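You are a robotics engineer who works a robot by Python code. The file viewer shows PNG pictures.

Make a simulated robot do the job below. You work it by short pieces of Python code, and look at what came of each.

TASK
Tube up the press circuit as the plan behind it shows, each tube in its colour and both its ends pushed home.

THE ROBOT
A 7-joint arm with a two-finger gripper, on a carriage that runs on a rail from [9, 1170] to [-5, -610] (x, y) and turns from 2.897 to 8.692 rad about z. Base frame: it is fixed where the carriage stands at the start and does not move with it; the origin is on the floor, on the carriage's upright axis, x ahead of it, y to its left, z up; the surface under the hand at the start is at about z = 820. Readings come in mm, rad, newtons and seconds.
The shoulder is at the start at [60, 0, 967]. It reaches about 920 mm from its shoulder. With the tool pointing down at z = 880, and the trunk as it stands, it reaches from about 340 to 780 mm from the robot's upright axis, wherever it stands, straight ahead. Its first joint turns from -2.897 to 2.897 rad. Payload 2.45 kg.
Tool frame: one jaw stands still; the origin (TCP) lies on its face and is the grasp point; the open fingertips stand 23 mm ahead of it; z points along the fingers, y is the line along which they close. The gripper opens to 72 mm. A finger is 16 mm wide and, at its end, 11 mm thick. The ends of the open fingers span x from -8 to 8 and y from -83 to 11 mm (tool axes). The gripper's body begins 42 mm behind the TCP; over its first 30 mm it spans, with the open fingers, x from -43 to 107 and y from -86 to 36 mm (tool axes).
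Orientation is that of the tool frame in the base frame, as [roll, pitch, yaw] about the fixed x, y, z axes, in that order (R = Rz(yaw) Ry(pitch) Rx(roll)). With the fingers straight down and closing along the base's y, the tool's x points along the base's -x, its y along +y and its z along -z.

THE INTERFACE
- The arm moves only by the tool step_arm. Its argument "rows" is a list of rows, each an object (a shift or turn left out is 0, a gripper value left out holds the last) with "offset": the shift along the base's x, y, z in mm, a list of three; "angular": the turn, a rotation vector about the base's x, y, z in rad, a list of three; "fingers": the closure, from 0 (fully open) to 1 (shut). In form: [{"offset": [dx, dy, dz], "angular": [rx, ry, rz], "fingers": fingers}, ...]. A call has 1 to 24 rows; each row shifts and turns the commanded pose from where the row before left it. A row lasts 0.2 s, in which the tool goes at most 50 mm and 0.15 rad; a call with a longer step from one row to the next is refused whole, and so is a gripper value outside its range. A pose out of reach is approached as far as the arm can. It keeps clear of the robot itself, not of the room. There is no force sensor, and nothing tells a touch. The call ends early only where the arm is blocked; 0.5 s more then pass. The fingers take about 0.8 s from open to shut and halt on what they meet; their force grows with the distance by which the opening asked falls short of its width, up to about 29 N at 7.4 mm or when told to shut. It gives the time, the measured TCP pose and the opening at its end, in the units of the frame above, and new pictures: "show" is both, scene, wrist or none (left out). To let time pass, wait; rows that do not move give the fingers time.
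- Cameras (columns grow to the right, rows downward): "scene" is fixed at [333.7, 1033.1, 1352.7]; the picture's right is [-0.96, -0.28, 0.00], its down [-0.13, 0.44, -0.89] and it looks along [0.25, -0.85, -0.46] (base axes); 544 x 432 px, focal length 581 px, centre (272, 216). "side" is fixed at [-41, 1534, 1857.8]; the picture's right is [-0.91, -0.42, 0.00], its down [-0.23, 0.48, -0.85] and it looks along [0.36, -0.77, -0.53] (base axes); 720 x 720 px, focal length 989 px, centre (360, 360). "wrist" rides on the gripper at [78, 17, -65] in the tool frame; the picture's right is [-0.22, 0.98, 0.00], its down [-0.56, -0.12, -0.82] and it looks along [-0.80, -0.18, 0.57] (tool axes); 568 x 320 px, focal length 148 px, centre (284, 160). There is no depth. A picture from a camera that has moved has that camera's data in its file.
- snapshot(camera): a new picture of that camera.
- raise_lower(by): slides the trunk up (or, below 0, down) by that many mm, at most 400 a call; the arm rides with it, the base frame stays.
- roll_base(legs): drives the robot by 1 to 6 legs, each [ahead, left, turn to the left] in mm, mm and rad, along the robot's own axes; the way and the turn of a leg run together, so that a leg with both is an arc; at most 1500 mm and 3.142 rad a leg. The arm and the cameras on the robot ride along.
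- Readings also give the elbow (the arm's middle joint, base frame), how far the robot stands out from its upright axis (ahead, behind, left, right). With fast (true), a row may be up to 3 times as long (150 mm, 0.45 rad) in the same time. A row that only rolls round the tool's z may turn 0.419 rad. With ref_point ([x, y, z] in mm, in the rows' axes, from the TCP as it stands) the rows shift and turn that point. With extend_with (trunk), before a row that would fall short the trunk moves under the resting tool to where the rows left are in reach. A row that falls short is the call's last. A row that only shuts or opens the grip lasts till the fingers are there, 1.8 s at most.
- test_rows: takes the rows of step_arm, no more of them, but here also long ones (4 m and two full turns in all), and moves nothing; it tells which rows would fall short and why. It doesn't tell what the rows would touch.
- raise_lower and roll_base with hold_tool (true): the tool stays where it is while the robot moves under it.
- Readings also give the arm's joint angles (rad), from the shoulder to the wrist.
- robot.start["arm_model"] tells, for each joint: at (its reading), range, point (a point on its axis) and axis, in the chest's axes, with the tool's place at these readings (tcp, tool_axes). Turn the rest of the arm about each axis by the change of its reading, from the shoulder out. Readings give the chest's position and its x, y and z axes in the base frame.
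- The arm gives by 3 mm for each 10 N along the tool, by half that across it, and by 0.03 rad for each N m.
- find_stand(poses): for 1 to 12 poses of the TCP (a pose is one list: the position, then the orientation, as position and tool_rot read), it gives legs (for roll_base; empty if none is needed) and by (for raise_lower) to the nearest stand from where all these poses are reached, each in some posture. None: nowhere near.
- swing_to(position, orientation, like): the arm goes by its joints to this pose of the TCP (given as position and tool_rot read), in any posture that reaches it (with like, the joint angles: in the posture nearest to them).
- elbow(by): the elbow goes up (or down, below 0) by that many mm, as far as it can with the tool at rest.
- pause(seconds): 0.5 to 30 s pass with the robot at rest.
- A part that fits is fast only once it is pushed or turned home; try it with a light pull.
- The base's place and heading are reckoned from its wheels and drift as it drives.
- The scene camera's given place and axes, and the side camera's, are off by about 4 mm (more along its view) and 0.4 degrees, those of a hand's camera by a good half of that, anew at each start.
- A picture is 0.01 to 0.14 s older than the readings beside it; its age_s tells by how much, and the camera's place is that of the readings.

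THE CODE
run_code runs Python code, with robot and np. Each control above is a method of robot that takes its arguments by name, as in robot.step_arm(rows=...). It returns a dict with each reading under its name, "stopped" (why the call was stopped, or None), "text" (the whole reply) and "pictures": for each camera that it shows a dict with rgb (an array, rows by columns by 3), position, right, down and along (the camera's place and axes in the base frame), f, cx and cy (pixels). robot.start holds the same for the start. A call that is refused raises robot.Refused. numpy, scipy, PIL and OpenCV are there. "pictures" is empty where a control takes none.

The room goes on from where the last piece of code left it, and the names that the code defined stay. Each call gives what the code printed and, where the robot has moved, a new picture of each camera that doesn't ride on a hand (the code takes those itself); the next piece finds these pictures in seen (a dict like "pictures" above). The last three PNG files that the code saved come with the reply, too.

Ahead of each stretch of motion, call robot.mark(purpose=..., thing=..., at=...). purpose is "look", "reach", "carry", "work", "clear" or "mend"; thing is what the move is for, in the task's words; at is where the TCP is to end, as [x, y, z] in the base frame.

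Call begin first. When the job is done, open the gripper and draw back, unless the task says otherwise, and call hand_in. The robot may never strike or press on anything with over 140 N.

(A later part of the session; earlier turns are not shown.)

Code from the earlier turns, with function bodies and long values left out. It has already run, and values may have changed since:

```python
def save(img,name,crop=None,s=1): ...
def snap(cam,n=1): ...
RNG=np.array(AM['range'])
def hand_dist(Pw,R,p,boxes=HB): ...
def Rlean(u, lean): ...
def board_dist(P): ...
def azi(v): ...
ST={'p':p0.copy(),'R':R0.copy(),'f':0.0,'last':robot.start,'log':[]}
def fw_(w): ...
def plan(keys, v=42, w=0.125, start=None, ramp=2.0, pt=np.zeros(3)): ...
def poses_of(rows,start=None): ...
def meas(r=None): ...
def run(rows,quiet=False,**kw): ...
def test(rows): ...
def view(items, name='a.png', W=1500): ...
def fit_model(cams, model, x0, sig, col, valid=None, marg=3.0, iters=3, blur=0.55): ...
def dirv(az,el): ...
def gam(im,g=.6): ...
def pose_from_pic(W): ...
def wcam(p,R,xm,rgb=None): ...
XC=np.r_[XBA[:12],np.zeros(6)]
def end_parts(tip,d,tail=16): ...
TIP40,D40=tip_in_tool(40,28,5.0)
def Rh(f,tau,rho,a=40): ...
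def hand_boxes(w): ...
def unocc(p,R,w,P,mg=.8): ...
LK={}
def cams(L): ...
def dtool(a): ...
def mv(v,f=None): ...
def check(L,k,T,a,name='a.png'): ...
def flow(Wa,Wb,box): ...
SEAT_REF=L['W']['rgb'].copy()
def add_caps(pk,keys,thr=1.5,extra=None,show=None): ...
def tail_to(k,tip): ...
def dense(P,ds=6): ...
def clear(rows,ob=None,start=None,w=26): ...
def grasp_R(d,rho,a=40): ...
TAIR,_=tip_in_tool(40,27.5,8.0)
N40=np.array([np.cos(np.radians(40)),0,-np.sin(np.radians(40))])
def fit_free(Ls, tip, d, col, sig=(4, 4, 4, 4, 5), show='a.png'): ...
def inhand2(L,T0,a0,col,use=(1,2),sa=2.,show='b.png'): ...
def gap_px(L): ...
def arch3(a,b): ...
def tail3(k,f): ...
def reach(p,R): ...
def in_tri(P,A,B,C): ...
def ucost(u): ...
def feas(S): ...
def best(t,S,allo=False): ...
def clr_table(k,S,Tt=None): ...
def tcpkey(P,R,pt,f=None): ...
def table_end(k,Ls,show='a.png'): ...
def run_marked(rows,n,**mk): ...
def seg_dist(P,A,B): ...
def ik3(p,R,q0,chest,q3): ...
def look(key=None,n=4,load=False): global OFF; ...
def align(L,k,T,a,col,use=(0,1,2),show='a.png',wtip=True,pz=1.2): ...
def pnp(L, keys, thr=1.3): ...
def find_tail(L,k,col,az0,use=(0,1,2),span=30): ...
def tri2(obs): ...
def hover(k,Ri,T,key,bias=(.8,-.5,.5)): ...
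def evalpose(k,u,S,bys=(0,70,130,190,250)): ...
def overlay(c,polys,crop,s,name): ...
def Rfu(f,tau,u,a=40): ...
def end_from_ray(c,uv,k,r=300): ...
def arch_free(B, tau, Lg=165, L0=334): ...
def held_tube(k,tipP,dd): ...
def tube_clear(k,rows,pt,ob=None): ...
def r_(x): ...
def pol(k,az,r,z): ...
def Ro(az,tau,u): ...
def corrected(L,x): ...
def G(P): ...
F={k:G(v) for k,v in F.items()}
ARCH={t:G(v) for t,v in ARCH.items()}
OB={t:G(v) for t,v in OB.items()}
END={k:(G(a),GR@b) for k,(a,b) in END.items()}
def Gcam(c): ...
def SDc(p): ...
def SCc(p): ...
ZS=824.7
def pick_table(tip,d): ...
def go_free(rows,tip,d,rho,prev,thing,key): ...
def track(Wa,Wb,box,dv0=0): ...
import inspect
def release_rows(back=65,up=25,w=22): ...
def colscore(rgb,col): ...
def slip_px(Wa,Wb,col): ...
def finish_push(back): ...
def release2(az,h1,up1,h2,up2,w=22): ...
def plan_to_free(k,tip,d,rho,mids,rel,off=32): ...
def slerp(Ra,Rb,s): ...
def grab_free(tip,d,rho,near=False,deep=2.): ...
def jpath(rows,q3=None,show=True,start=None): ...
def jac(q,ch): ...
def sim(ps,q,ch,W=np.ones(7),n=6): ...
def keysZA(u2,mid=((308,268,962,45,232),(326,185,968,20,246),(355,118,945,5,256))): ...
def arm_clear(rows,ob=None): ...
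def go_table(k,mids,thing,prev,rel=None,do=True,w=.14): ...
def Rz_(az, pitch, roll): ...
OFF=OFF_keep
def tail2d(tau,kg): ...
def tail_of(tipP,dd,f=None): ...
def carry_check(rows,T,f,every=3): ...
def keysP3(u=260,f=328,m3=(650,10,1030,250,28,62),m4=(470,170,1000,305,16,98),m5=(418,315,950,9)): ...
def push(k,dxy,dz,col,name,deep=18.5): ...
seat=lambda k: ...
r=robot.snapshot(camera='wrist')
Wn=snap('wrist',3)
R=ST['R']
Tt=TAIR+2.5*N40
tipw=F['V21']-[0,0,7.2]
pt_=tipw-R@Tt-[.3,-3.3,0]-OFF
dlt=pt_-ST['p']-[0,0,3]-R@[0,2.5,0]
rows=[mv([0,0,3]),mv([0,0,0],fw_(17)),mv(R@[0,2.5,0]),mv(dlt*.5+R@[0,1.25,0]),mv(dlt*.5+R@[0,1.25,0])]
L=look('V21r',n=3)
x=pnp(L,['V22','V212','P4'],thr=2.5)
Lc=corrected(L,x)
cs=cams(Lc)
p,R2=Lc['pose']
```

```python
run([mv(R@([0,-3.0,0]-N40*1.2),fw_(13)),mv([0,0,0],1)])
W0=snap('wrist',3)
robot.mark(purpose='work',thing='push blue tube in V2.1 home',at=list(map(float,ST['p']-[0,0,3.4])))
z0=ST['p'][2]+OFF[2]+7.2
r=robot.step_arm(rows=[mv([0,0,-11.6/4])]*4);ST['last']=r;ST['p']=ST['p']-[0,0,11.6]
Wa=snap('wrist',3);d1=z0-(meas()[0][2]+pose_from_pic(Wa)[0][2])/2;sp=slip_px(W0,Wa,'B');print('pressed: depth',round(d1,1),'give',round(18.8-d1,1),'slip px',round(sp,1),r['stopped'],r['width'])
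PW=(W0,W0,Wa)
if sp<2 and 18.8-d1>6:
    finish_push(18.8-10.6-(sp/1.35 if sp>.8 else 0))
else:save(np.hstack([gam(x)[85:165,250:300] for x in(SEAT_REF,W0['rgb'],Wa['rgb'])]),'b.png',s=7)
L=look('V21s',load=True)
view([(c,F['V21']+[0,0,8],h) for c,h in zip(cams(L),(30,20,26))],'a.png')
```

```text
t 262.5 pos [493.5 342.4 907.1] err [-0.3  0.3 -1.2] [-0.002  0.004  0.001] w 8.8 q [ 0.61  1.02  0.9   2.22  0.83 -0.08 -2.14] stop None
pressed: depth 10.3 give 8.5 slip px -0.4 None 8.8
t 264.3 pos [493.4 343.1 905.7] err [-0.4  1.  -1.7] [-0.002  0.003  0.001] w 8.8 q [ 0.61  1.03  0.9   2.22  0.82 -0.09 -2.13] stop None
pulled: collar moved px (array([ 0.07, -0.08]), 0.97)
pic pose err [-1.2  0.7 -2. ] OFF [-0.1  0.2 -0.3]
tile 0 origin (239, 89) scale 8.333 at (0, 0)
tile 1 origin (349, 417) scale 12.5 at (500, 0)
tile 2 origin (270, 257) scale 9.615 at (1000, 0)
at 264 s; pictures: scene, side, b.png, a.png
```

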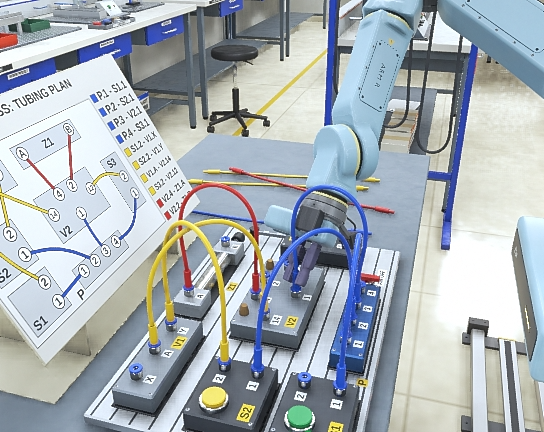

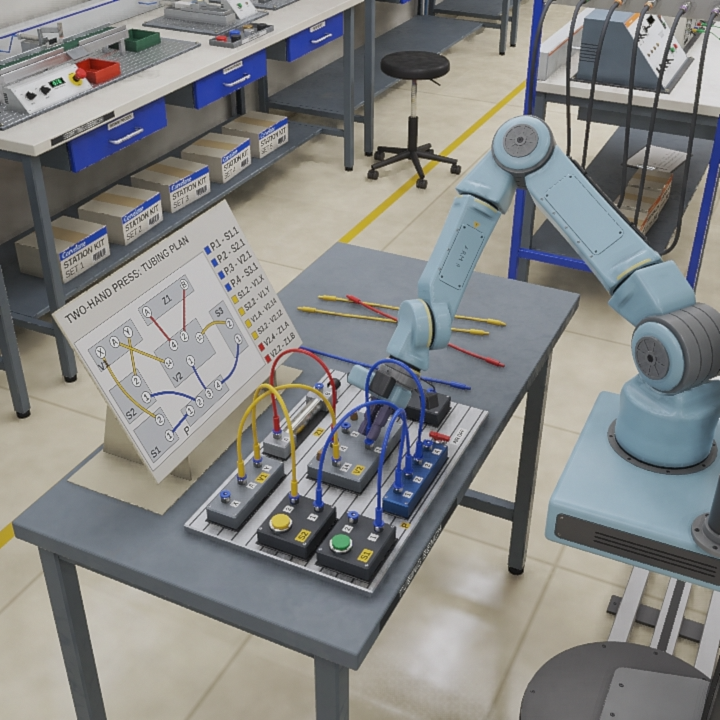

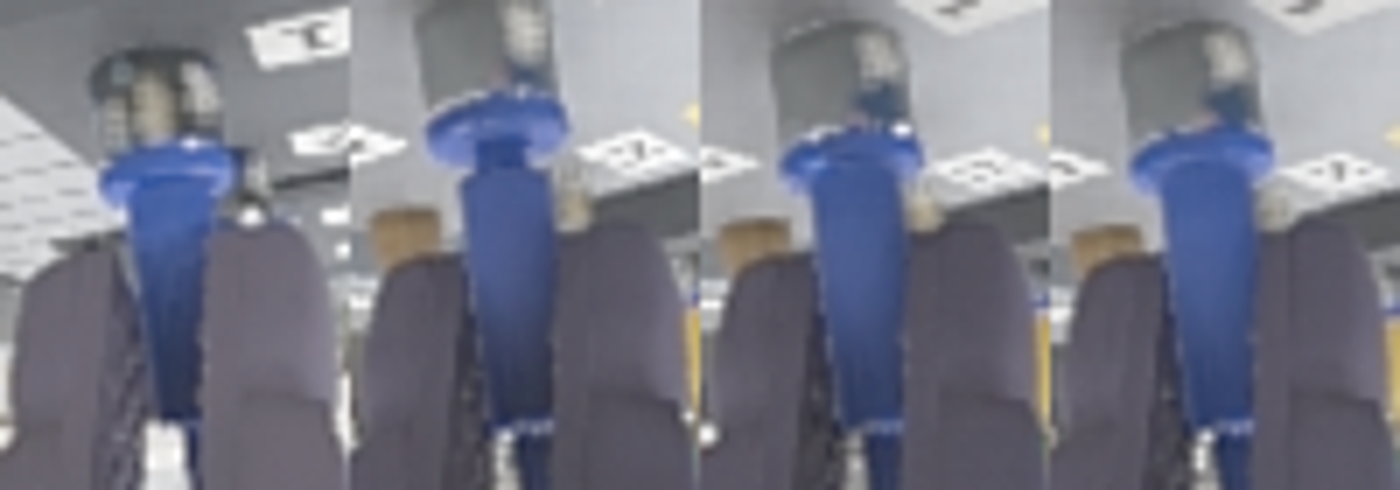

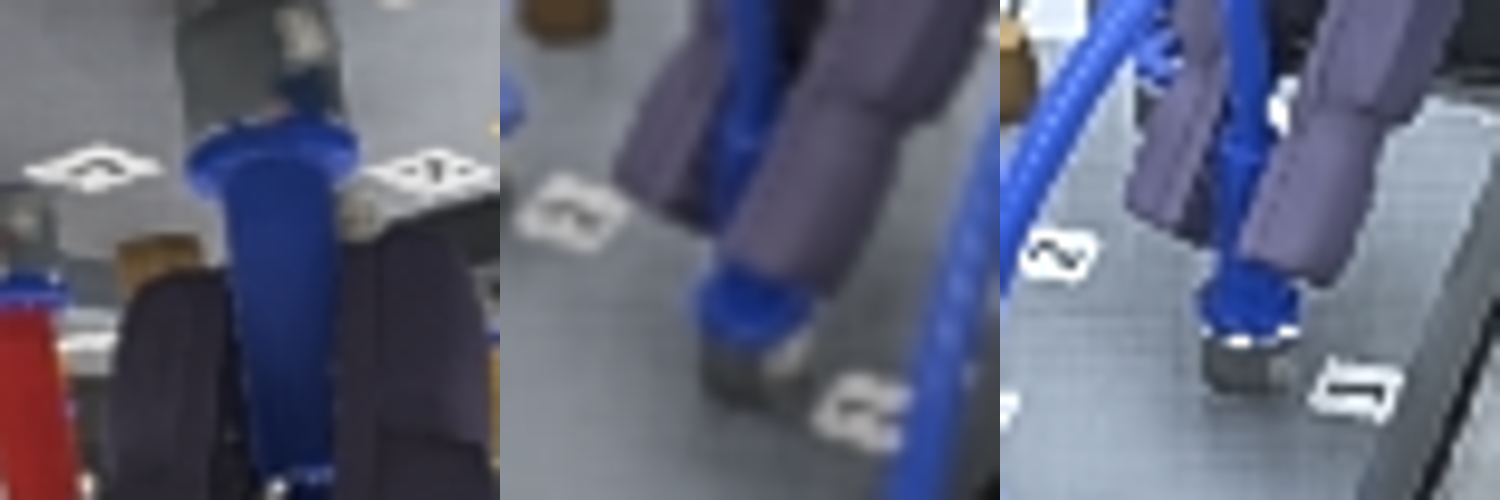

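```python
OB[3]=dense(ARCH[3]);S=[1,2,6,7,9,3]
print(best(10,S,True));clr_table('V22',S);clr_table('ZB',S)
tip,d=END['R2n'];tip,d=fit_free([(LK['B3mid'],1),(LK['B3mid'],2)],np.r_[tip[:2],ZS],d,'R',sig=(5,5,.3,6,1.));print(tip,azi(d))
overlay(cams(L)[1],[OB[3]],(240,240,570,500),4,'b.png');
```

```text
[(0.32, 10, 'V22', 240, 300, -60, 'ZB', 240), (0.71, 10, 'ZB', 255, 165, 75, 'V22', 240)]
V22 {225: 8, 240: 21, 255: 31, 270: 31, 285: 33, 300: 30, 315: 23, 330: 8}
ZB {150: 7, 165: 6, 180: 52, 195: 69, 210: 64, 225: 60, 240: 57, 255: 40, 270: 25, 285: 14, 300: 8}
end [396.4 -43.3 824.7 167.5   0.8] sd [0.27 0.54 0.27 1.4  0.81] rms 0.26
tile 0 origin (475, 342) scale 17.5 at (0, 0)
tile 1 origin (364, 190) scale 17.5 at (700, 0)
[396.39713539 -43.26290476 824.7153815 ] 167.46493290825595
at 264 s; pictures: a.png, b.png
```

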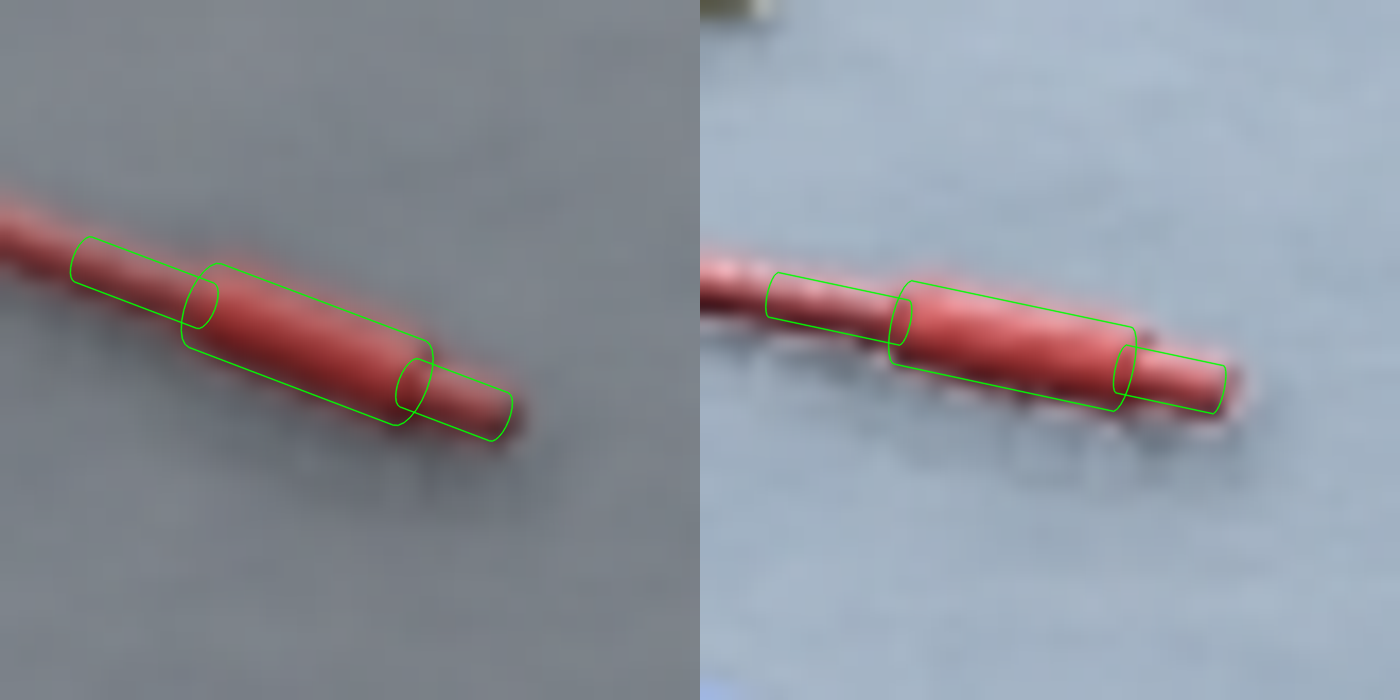

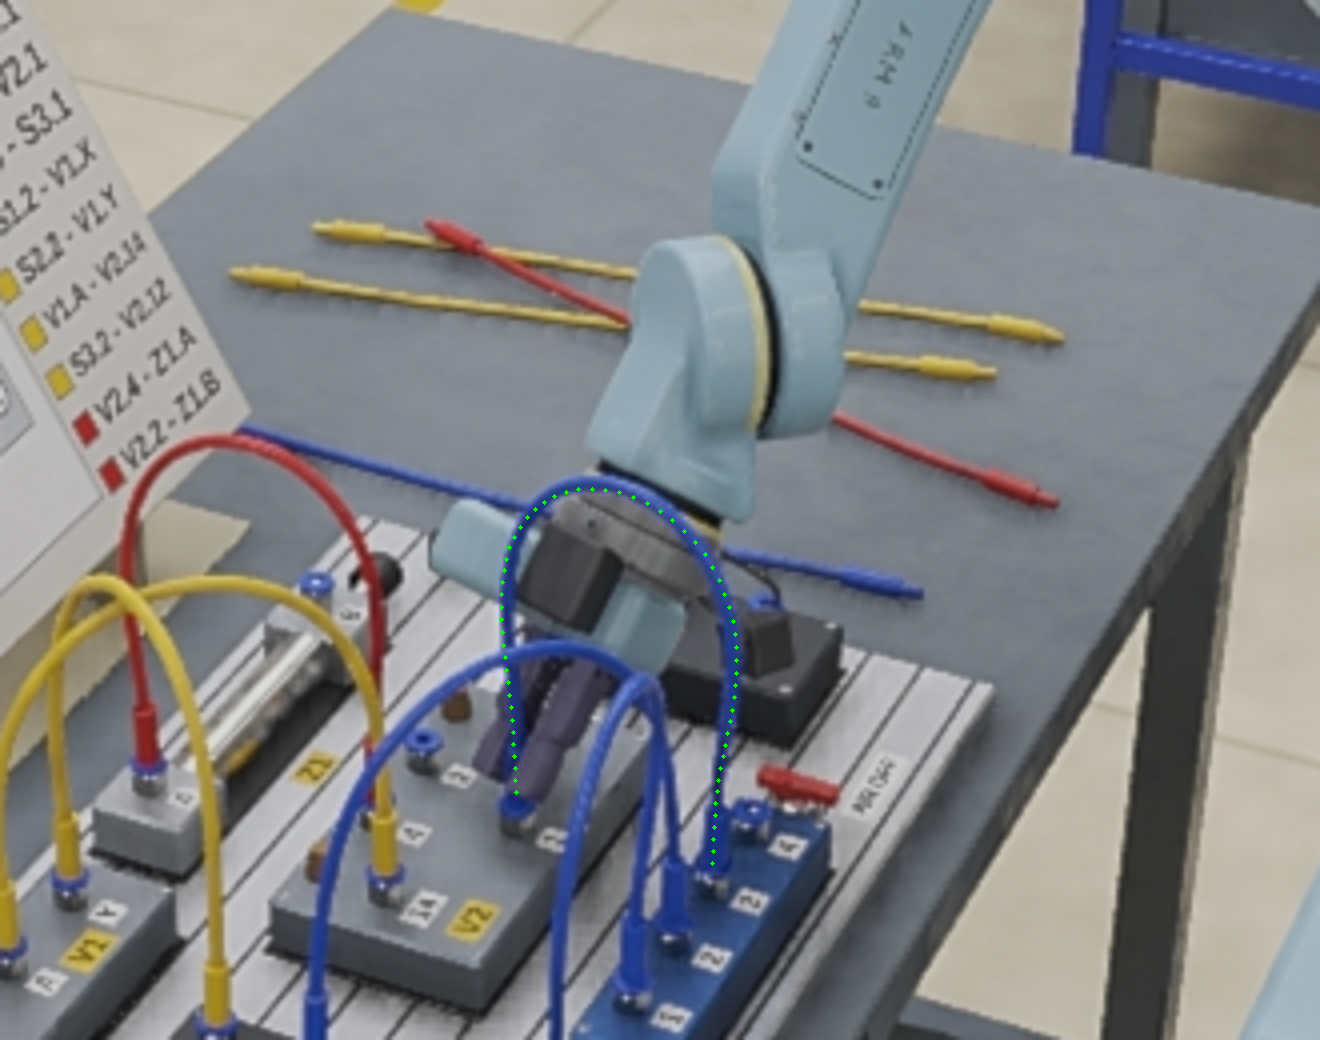

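```python
SH=np.array([-.6,3.0,0])
for j in F:F[j]=F[j]+SH
for j in ARCH:ARCH[j]=ARCH[j]+SH
for j in list(OB):OB[j]=OB[j]+SH
def cams(L):
    a,b=dict(SDc(L['S'])),dict(SCc(L['C']));a['position']=a['position']+SH;b['position']=b['position']+SH
    return [wcam(*L['pose'],XC[12:18],L['W']['rgb']),a,b]
END['R2n']=(tip+[-1.5,2,0],dirv(168,0))
mids=[(np.array([470,190,1000.]),Rlean(225,12)),(np.array([445,10,945.]),Rlean(180,-36))]
rows=go_table('R2n',mids,'red tube','blue tube at V2.1',do=False)
```

```text
19 rows; clearance {1: (98, 0), 7: (67, 0), 6: (171, 0), 2: (69, 0), 9: (38, 0), 3: (7, 0), 'board': 186, 'zmin': 850}
forearm clearance {1: (118, 2), 7: (112, 0), 6: (214, 1), 2: (91, 2), 9: (80, 0), 3: (38, 1)} q end [ 0.14  1.18 -0.56  1.51 -0.3   1.67 -1.04] limit margin [2.19 0.88 1.65 0.27 2.04 1.19 0.86] elbow z min 1217.0 max step 0.22
test: every row is in reach
at 264 s; pictures: scene, side
```

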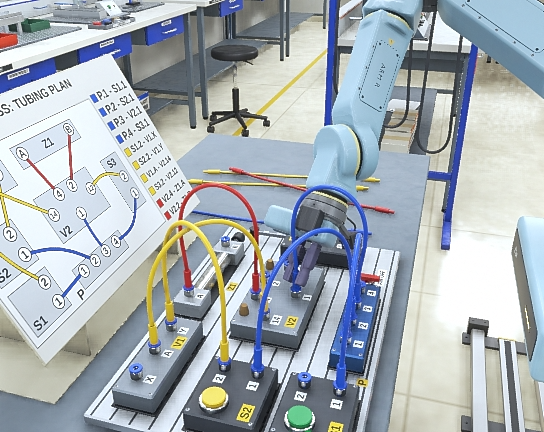

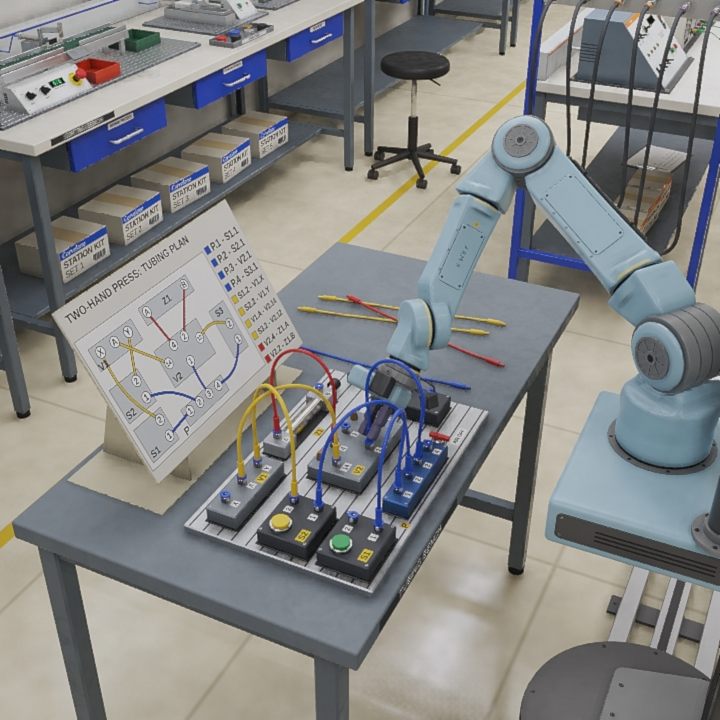

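```python
rows=go_table('R2n',mids,'red tube','blue tube at V2.1')
L=look('R2pre')
tip,d=END['R2n'];tip,d=fit_free([(L,0)],np.r_[tip[:2],ZS],d,'R',sig=(5,5,.3,4,1.0));print(tip,azi(d),L['pose'][0]-ST['p'])
cs=cams(L);view([(cs[1],F[k]+[0,0,10],22) for k in('P3','V21','ZA')]+[(cs[2],F[k]+[0,0,10],26) for k in('V24','V21','ZA')],'b.png')
```

```text
19 rows; clearance {1: (98, 0), 7: (67, 0), 6: (171, 0), 2: (69, 0), 9: (38, 0), 3: (7, 0), 'board': 186, 'zmin': 850}
forearm clearance {1: (118, 2), 7: (112, 0), 6: (214, 1), 2: (91, 2), 9: (80, 0), 3: (38, 1)} q end [ 0.14  1.18 -0.56  1.51 -0.3   1.67 -1.04] limit margin [2.19 0.88 1.65 0.27 2.04 1.19 0.86] elbow z min 1217.0 max step 0.22
test: every row is in reach
t 270.6 pos [439.1 -37.2 870.2] err [ 1.6 -1.1 -0.7] [ 0.006 -0.003 -0.001] w 23.5 q [ 0.16  1.17 -0.54  1.51 -0.31  1.67 -1.03] stop None
pic pose err [-1.2  0.6 -1.7] OFF [ 0.  -0.1 -0.3]
end [393.7 -40.7 824.7 168.6  -1.1] sd [0.15 0.11 0.3  0.4  1.48] rms 0.27
tile 0 origin (240, 94) scale 10.606 at (0, 0)
[393.71525623 -40.66479281 824.67954324] 168.6358467407762 [ 0.11054635 -0.15067797 -0.76586593]
tile 0 origin (396, 429) scale 11.364 at (0, 0)
tile 1 origin (347, 414) scale 11.364 at (500, 0)
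tile 2 origin (255, 404) scale 11.364 at (1000, 0)
tile 3 origin (230, 258) scale 9.615 at (0, 500)
tile 4 origin (270, 256) scale 9.615 at (500, 500)
tile 5 origin (162, 255) scale 9.615 at (1000, 500)
at 271 s; pictures: scene, side, a.png, b.png
```

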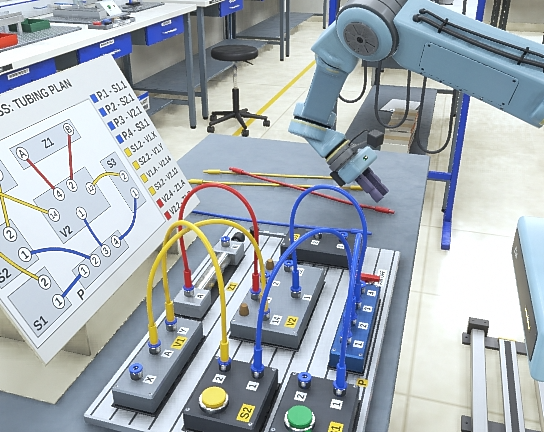

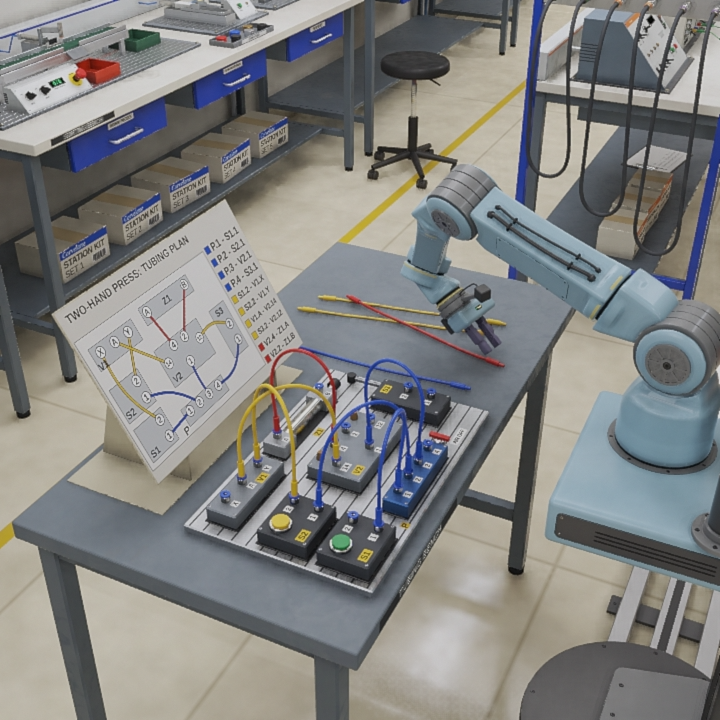

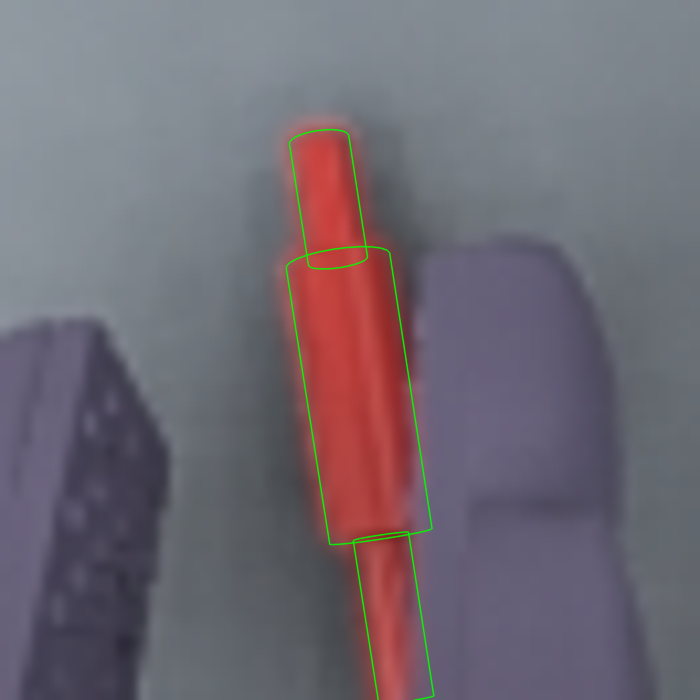

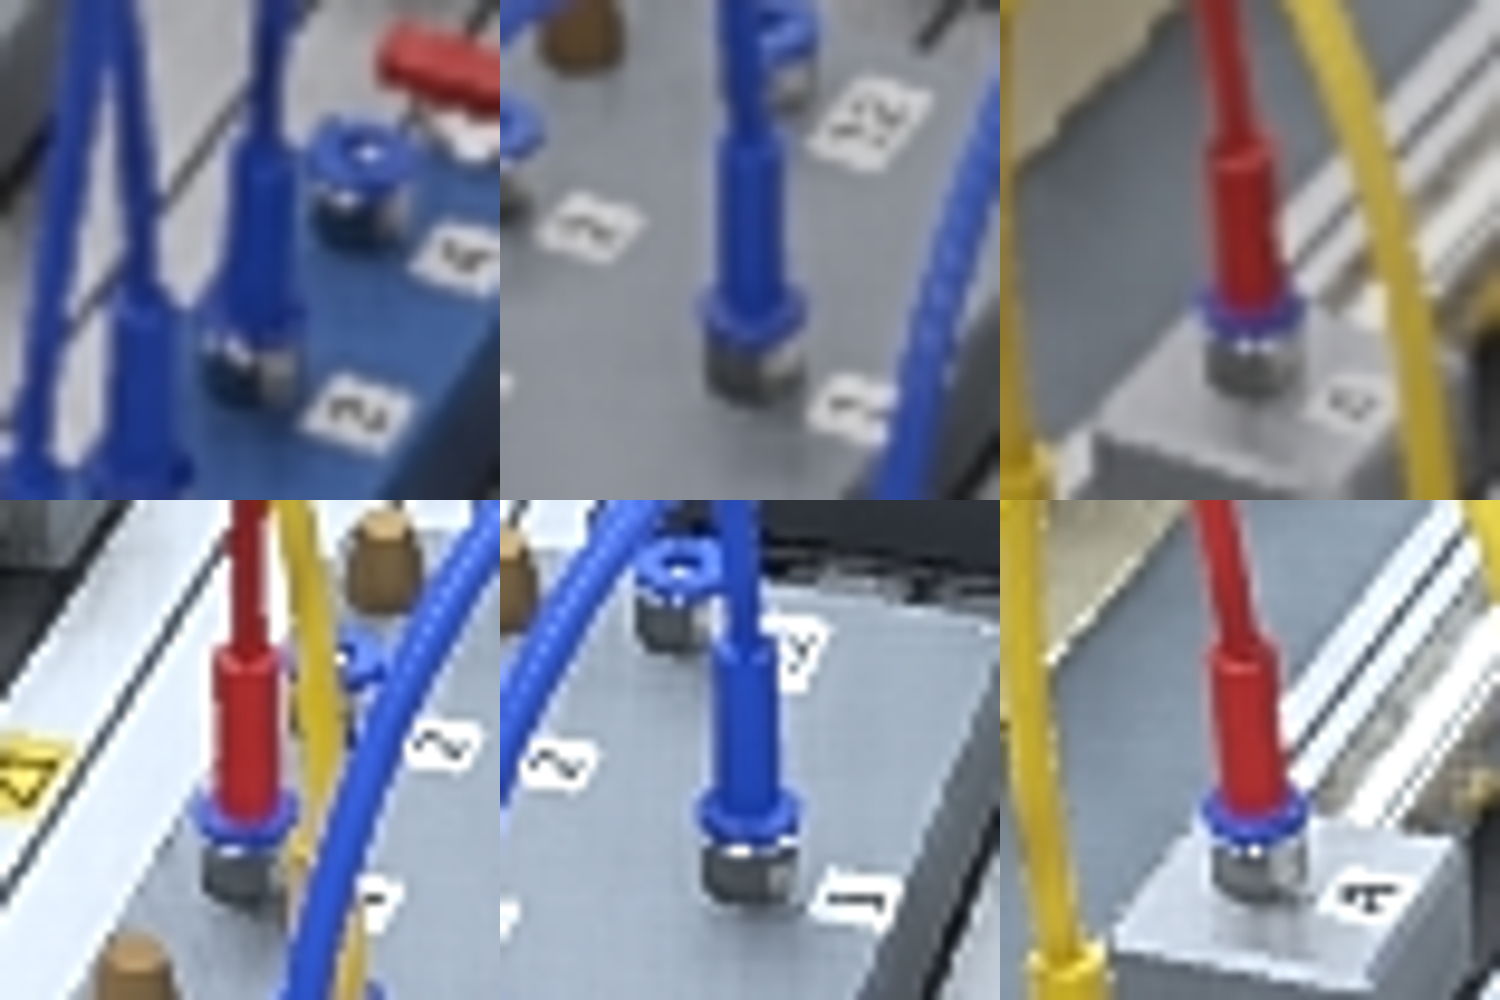

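```python
robot.mark(purpose='reach',thing='red tube',at=list(map(float,tip-Rlean(azi(d),-50)@TIP40)))
OFF_keep=OFF.copy();OFF=L['pose'][0]-ST['p']
Rg=pick_table(tip,d);OFF=OFF_keep
T=np.array([12.6,-4.65,42.2]);A_=40.4;f0=azi(d)+180;k='V22';u1=239;f=292
keys=[(np.r_[tip[:2]+[2,0],ZS+35],Rh(f0,86,0)),(np.array([445,-45,985.]),Rh(f0-4,48,16)),(np.array([500,110,1020.]),Rfu(312,22,212)),(np.array([548,280,975.]),Rfu(f,11,u1-3)),(F[k]+[0,-3,45],Rfu(f,3.5,u1)),(F[k]+[0,0,13]-OFF,Rlean(u1,A_))]
rows=plan(keys,pt=T,w=.135,ramp=2.5);clear(rows,w=10);arm_clear(rows+[mv([0,0,-8])]*3);test(rows);carry_check(rows,T,f)
```

```text
t 272.3 pos [434.1 -42.8 840.7] err [-0.4 -0.2 -0.3] [ 0.004 -0.003 -0.004] w 9.3 q [ 0.18  1.23 -0.52  1.48 -0.29  1.62 -1.01] stop None
22 rows; clearance {1: (136, 21), 7: (72, 21), 6: (162, 21), 2: (112, 21), 9: (32, 21), 3: (22, 21), 'board': 157, 'zmin': 823}
forearm clearance {1: (153, 24), 7: (124, 24), 6: (213, 23), 2: (126, 24), 9: (83, 24), 3: (52, 24)} q end [ 0.12  0.79  0.19  2.15  1.78  0.57 -3.06] limit margin [ 2.37  0.85  2.01  0.41  1.08  1.25 -0.06] elbow z min 1205.0 max step 0.22
test: every row is in reach
1 tip [395. -40. 854.] end [649. -91. 583.] hand 13 arm 57 board 217 tubes 387 [ 0.16  1.14 -0.54  1.55 -0.28  1.59 -1.01]
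4 tip [419. -44. 943.] end [ 704. -104.  740.] hand 13 arm 58 board 232 tubes 390 [ 0.19  0.81 -0.54  1.71 -0.12  1.38 -1.08]
7 tip [449. -43. 989.] end [ 753. -132.  852.] hand 13 arm 59 board 256 tubes 390 [ 0.31  0.61 -0.44  1.8   0.13  1.2  -1.27]
10 tip [ 473.   12. 1010.] end [ 756. -145.  928.] hand 12 arm 57 board 262 tubes 331 [ 0.45  0.49 -0.24  1.95  0.44  1.11 -1.62]
13 tip [ 501.  114. 1020.] end [ 722. -125.  978.] hand 11 arm 50 board 244 tubes 229 [ 0.49  0.44 -0.03  2.1   0.76  1.04 -2.03]
16 tip [537. 233. 995.] end [692. -51. 992.] hand 11 arm 35 board 192 tubes 114 [ 0.37  0.51  0.16  2.14  1.05  0.87 -2.37]
19 tip [554. 324. 922.] end [700.  44. 969.] hand 10 arm 27 board 114 tubes 41 [ 0.19  0.67  0.25  2.14  1.47  0.57 -2.71]
21 tip [554. 327. 889.] end [671.  39. 956.] hand 9 arm 22 board 129 tubes 37 [ 0.14  0.74  0.22  2.16  1.7   0.54 -2.95]
at 272 s; pictures: scene, side
```

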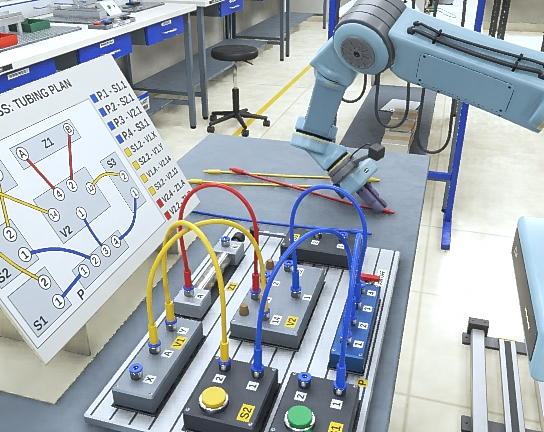

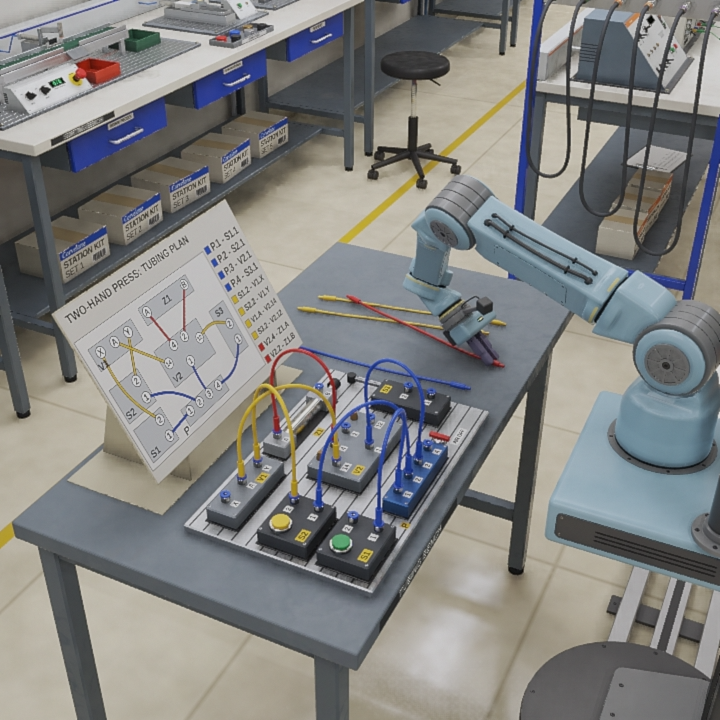

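```python
def margin(rows,extra=()):
    ch=np.array(ST['last']['chest position']);o=sim([(ST['p'],ST['R'])]+poses_of(rows+list(extra)),np.array(ST['last']['joint angles']),ch,n=3)
    mg=np.minimum(o[:,:7]-RNG[:,0],RNG[:,1]-o[:,:7]).min(0);return mg,o
def keysV22(x3=500,y3=110,t3=22,u3=212,t4=11,du4=-3,y4=280,z4=975,u1=239,f=292):
    return [(np.r_[tip[:2]+[2,0],ZS+35],Rh(f0,86,0)),(np.array([445,-45,985.]),Rh(f0-4,48,16)),(np.array([x3,y3,1010.]),Rfu(312,t3,u3)),(np.array([548,y4,z4*1.]),Rfu(f,t4,u1+du4)),(F[k]+[0,-3,45],Rfu(f,3.5,u1)),(F[k]+[0,0,13]-OFF,Rlean(u1,A_))]
for kw in(dict(t3=12),dict(u3=195),dict(u3=195,t3=14,du4=-15),dict(u3=190,t3=12,du4=-22,t4=7),dict(u3=235),dict(u3=235,y3=40,t3=18),dict(x3=470,y3=40,t3=12,u3=215,t4=6),dict(x3=470,y3=40,t3=10,u3=225,t4=6,y4=230,z4=955)):
    rw=plan(keysV22(**kw),pt=T,w=.135,ramp=2.5);mg,o=margin(rw,[mv([0,0,-8])]*3);print(kw,len(rw),mg.round(2),o[-1].round(2),abs(np.diff(o[:,:7],axis=0)).max().round(2))
```

```text
{'t3': 12} 23 [ 2.34  0.85  2.01  0.37  1.07  1.25 -0.07] [   0.15    0.8     0.23    2.15    1.79    0.54   -3.07 1348.26] 0.22
{'u3': 195} 22 [ 2.48  0.85  2.01  0.36  1.08  1.25 -0.06] [   0.12    0.79    0.19    2.15    1.78    0.57   -3.06 1349.39] 0.22
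{'u3': 195, 't3': 14, 'du4': -15} 22 [ 2.45  0.85  2.01  0.29  1.09  1.25 -0.06] [   0.12    0.79    0.19    2.15    1.78    0.57   -3.06 1349.6 ] 0.25
{'u3': 190, 't3': 12, 'du4': -22, 't4': 7} 23 [ 2.47  0.85  2.01  0.25  1.1   1.25 -0.05] [   0.1     0.79    0.16    2.15    1.77    0.59   -3.05 1350.21] 0.31
{'u3': 235} 25 [ 2.22  0.85  2.01  0.41  1.07  1.25 -0.07] [   0.15    0.8     0.22    2.15    1.79    0.55   -3.07 1348.51] 0.2
{'u3': 235, 'y3': 40, 't3': 18} 27 [ 2.14  0.85  2.01  0.41  1.06  1.25 -0.07] [   0.16    0.8     0.24    2.15    1.8     0.53   -3.07 1347.95] 0.2
{'x3': 470, 'y3': 40, 't3': 12, 'u3': 215, 't4': 6} 25 [ 2.19  0.85  2.01  0.38  1.06  1.25 -0.07] [   0.16    0.8     0.24    2.15    1.8     0.53   -3.08 1347.85] 0.18
{'x3': 470, 'y3': 40, 't3': 10, 'u3': 225, 't4': 6, 'y4': 230, 'z4': 955} 26 [ 2.14  0.85  2.01  0.41  1.06  1.25 -0.08] [   0.17    0.8     0.25    2.15    1.81    0.52   -3.08 1347.35] 0.19
at 272 s; pictures: none, as the robot has not moved
```

```python
for u1,f in((225,285),(232,288),(239,292),(245,296),(250,298),(256,300),(265,305)):
    rw=plan(keysV22(u1=u1,f=f),pt=T,w=.135,ramp=2.5);mg,o=margin(rw,[mv([0,0,-8])]*3);p,R=poses_of(rw)[-1];p=p-[0,0,23.5]
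    tl=tail_of(p+R@T,np.array([0,0,-1.]),f)
    print(u1,f,mg.round(2),o[-1].round(2),'arch3',int(hand_dist(OB[3],R,p).min()-3),'own tail',[int(hand_dist(tail_of(p+R@T,np.array([0,0,-1.]),ff)[11:],R,p,hand_boxes(10)).min()-3) for ff in(f-10,f,f+10,f+20)],[int(board_dist(tail_of(p+R@T,np.array([0,0,-1.]),ff)).min()) for ff in(f,f+10,f+20)])
```

```text
225 285 [ 2.35  0.85  2.01  0.33  0.72  1.25 -0.16] [  -0.07    0.76    0.02    2.23    2.14    0.68   -3.16 1358.04] arch3 10 own tail [7, 11, 14, 17] [148, 107, 62]
232 288 [ 2.35  0.85  2.01  0.37  0.88  1.25 -0.13] [   0.03    0.78    0.11    2.19    1.98    0.62   -3.14 1354.62] arch3 16 own tail [6, 10, 13, 16] [136, 94, 49]
239 292 [ 2.35  0.85  2.01  0.41  1.08  1.25 -0.06] [   0.13    0.8     0.21    2.15    1.78    0.56   -3.06 1348.96] arch3 22 own tail [3, 9, 12, 15] [119, 76, 30]
245 296 [2.35 0.85 2.01 0.44 1.29 1.25 0.05] [   0.22    0.82    0.29    2.11    1.57    0.5    -2.95 1342.29] arch3 27 own tail [2, 8, 11, 14] [102, 58, 11]
250 298 [2.36 0.85 2.01 0.45 1.5  1.25 0.17] [   0.25    0.84    0.33    2.07    1.37    0.49   -2.83 1337.12] arch3 31 own tail [0, 7, 10, 13] [94, 49, 2]
256 300 [2.35 0.85 2.01 0.46 1.73 1.25 0.28] [   0.26    0.85    0.33    2.02    1.13    0.54   -2.72 1332.77] arch3 36 own tail [-1, 4, 9, 12] [85, 39, -8]
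265 305 [2.35 0.85 2.01 0.46 2.01 1.25 0.38] [   0.25    0.87    0.32    1.95    0.85    0.65   -2.63 1326.26] arch3 37 own tail [-4, 1, 7, 11] [62, 16, -37]
at 272 s; pictures: none, as the robot has not moved
```

```python
u1=247;f=294
rows=plan(keysV22(u1=u1,f=f,u3=216),pt=T,w=.135,ramp=2.5);clear(rows,w=10);arm_clear(rows+[mv([0,0,-8])]*3)
if 'every' in test(rows):
    robot.mark(purpose='carry',thing='red tube to V2.2',at=list(map(float,poses_of(rows)[-1][0])))
    run(rows);L=look('V22h')
    T1,nn=inhand2(L,T,A_,'R',use=(),show=None)
    x=pnp(L,['V22','V212','ZB','P4'],thr=2.)
    D=align(L,k,T,A_,'R',pz=2.5)
    p,R=corrected(L,x)['pose'];print('pnp only',(F[k]-p-R@T1).round(2))
```

```text
23 rows; clearance {1: (142, 22), 7: (74, 22), 6: (160, 22), 2: (117, 22), 9: (34, 22), 3: (29, 22), 'board': 147, 'zmin': 823}
forearm clearance {1: (164, 25), 7: (128, 25), 6: (213, 25), 2: (137, 25), 9: (85, 25), 3: (58, 24)} q end [ 0.23  0.83  0.31  2.09  1.49  0.5  -2.91] limit margin [2.33 0.85 2.01 0.46 1.37 1.25 0.09] elbow z min 1205.0 max step 0.16
test: every row is in reach
t 277.4 pos [540.9 314.9 929.6] err [-1.8  2.1  0.7] [ 0.001 -0.002  0.003] w 8.8 q [ 0.21  0.76  0.28  2.1   1.4   0.53 -2.8 ] stop None
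pic pose err [-2.6  1.7 -0.1] OFF [-0.4  0.2 -0.4]
wrist tip px [271.85  97.95] [-0.27 -0.51] 0.37
wrist only: along, depth [0.32 0.65] [13.3  -4.45 42.02]
pnp ['V22', 'V212', 'ZB'] hand shift [-0.17  0.39 -0.38] [-0.0013 -0.0035  0.0056] sd [0.26 0.3  0.25] res [ 0.4 -0.1 -0.3 -0.1  0.1  0.2]
cam 0 cap shift [-0.55  0.32] 0.8 tip shift [-0.07 -0.55] [0.06 0.12] 0.37
cam 1 cap shift [-5.03 -2.67] 1.7 tip shift [-6.75 -4.55] [0.4  0.66] 1.96
cam 2 cap shift [-4.97 10.36] 6.4 tip shift [ 0.28 -0.23] [0.16 0.34] 1.03
correction [ 2.59  2.97 -2.09] sd [0.21 0.32 0.33] res [ -1.1   3.3 -10.7   0.7   5.8  -9.8] tip->hole [  3.88   1.82 -15.41]
tile 0 origin (239, 62) scale 8.333 at (0, 0)
tile 1 origin (326, 401) scale 12.5 at (500, 0)
tile 2 origin (239, 244) scale 9.615 at (1000, 0)
pnp only [  1.84  -1.03 -12.64]
at 278 s; pictures: scene, side, a.png
```

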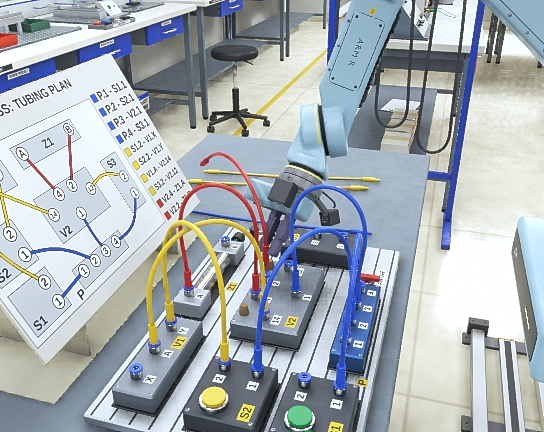

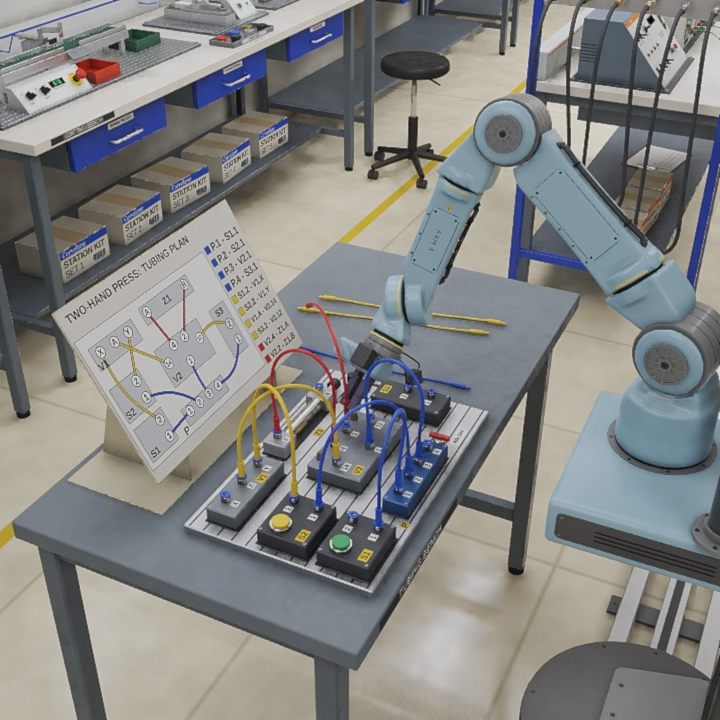

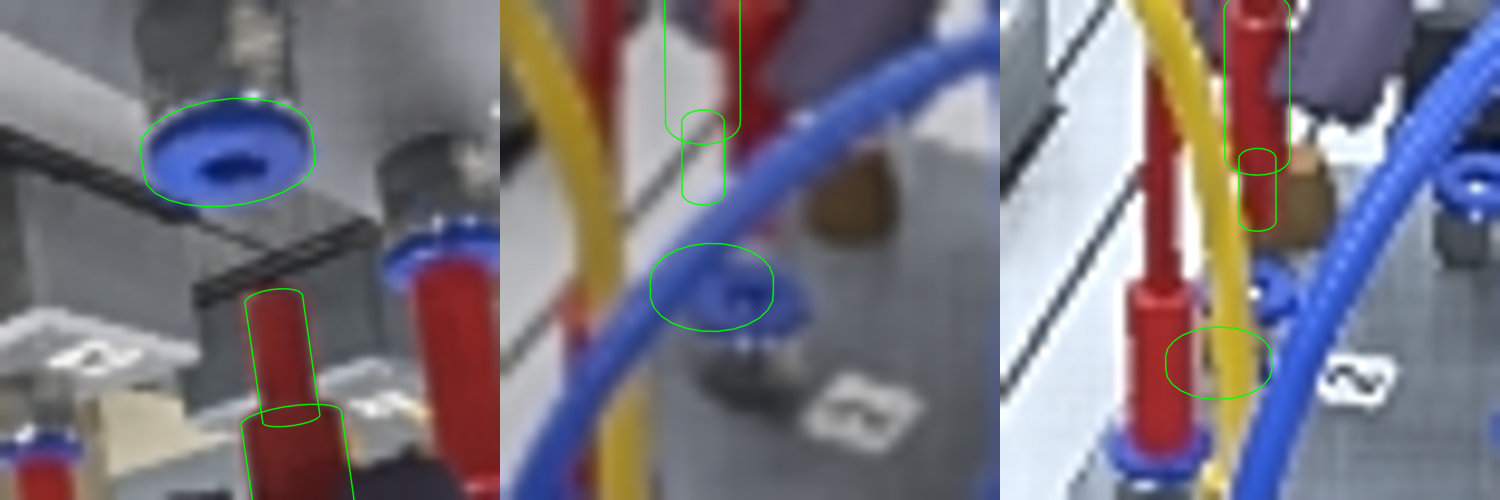

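```python
src=inspect.getsource(align).replace("def align(L,k,T,a,col,use=(0,1,2),show='a.png',wtip=True,pz=1.2):","def align(L,k,T,a,col,use=(0,1,2),show='a.png',wtip=True,pz=2.5,mapcap=(1,2)):")
src=src.replace("        o=cap_obs(c,F[k],lambda","        o=(proj(c,F[k])[0],0.,F[k]) if i in mapcap else cap_obs(c,F[k],lambda")
exec(src)
D=align(L,k,T1,A_,'R',use=(0,2))
```

```text
cam 0 cap shift [-0.55  0.32] 0.8 tip shift [-0.06 -0.03] [0.06 0.11] 0.36
cam 2 cap shift [0. 0.] 0.0 tip shift [-0.28 -0.3 ] [0.16 0.34] 1.03
correction [ 0.11 -0.62  0.31] sd [0.24 0.37 0.35] res [-0.4  0.5 -0.6 -1.2] tip->hole [  1.83  -1.26 -12.69]
tile 0 origin (239, 62) scale 11.667 at (0, 0)
tile 1 origin (239, 244) scale 13.462 at (700, 0)
at 278 s; pictures: a.png
```

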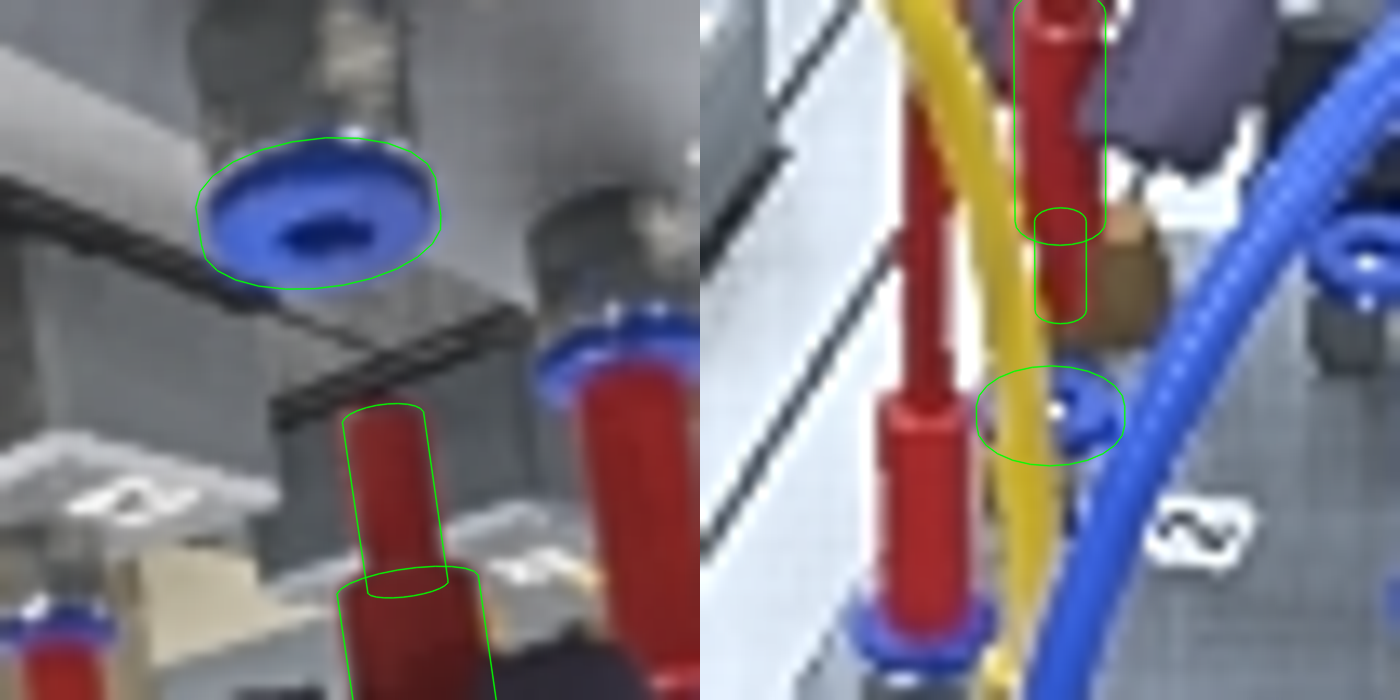

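```python
T=T1.copy()
push('V22',(1.85,-1.15),12.7,'R','red tube in V2.2')
L=look('V22s',load=True);cs=cams(L)
view([(cs[0],np.array([272.,112]),30),(cs[1],np.array([315.,318]),30),(cs[2],np.array([212.,168]),30)],'a.png')
```

```text
t 280.9 pos [544.8 311.7 912.3] err [0.2 0.1 3.1] [ 0.01  -0.003  0.004] w 9.2 q [ 0.22  0.81  0.28  2.09  1.44  0.53 -2.87] stop None
depth after 7 mm: 4.3
pressed: depth 10.5 give 8.0 slip px -0.2 None
t 282.8 pos [544.9 311.7 906.1] err [ 0.3  0.1 -2. ] [-0.002  0.006  0.006] w 9.2 q [ 0.22  0.82  0.28  2.08  1.45  0.52 -2.87] stop None
pulled: collar moved px (array([-0.38, -0.22]), 0.908)
pic pose err [-2.3  1.9 -3.9] OFF [-0.4  0.2 -0.4]
tile 0 origin (242, 82) scale 8.333 at (0, 0)
tile 1 origin (285, 288) scale 8.333 at (500, 0)
tile 2 origin (182, 138) scale 8.333 at (1000, 0)
at 283 s; pictures: scene, side, b.png, a.png
```

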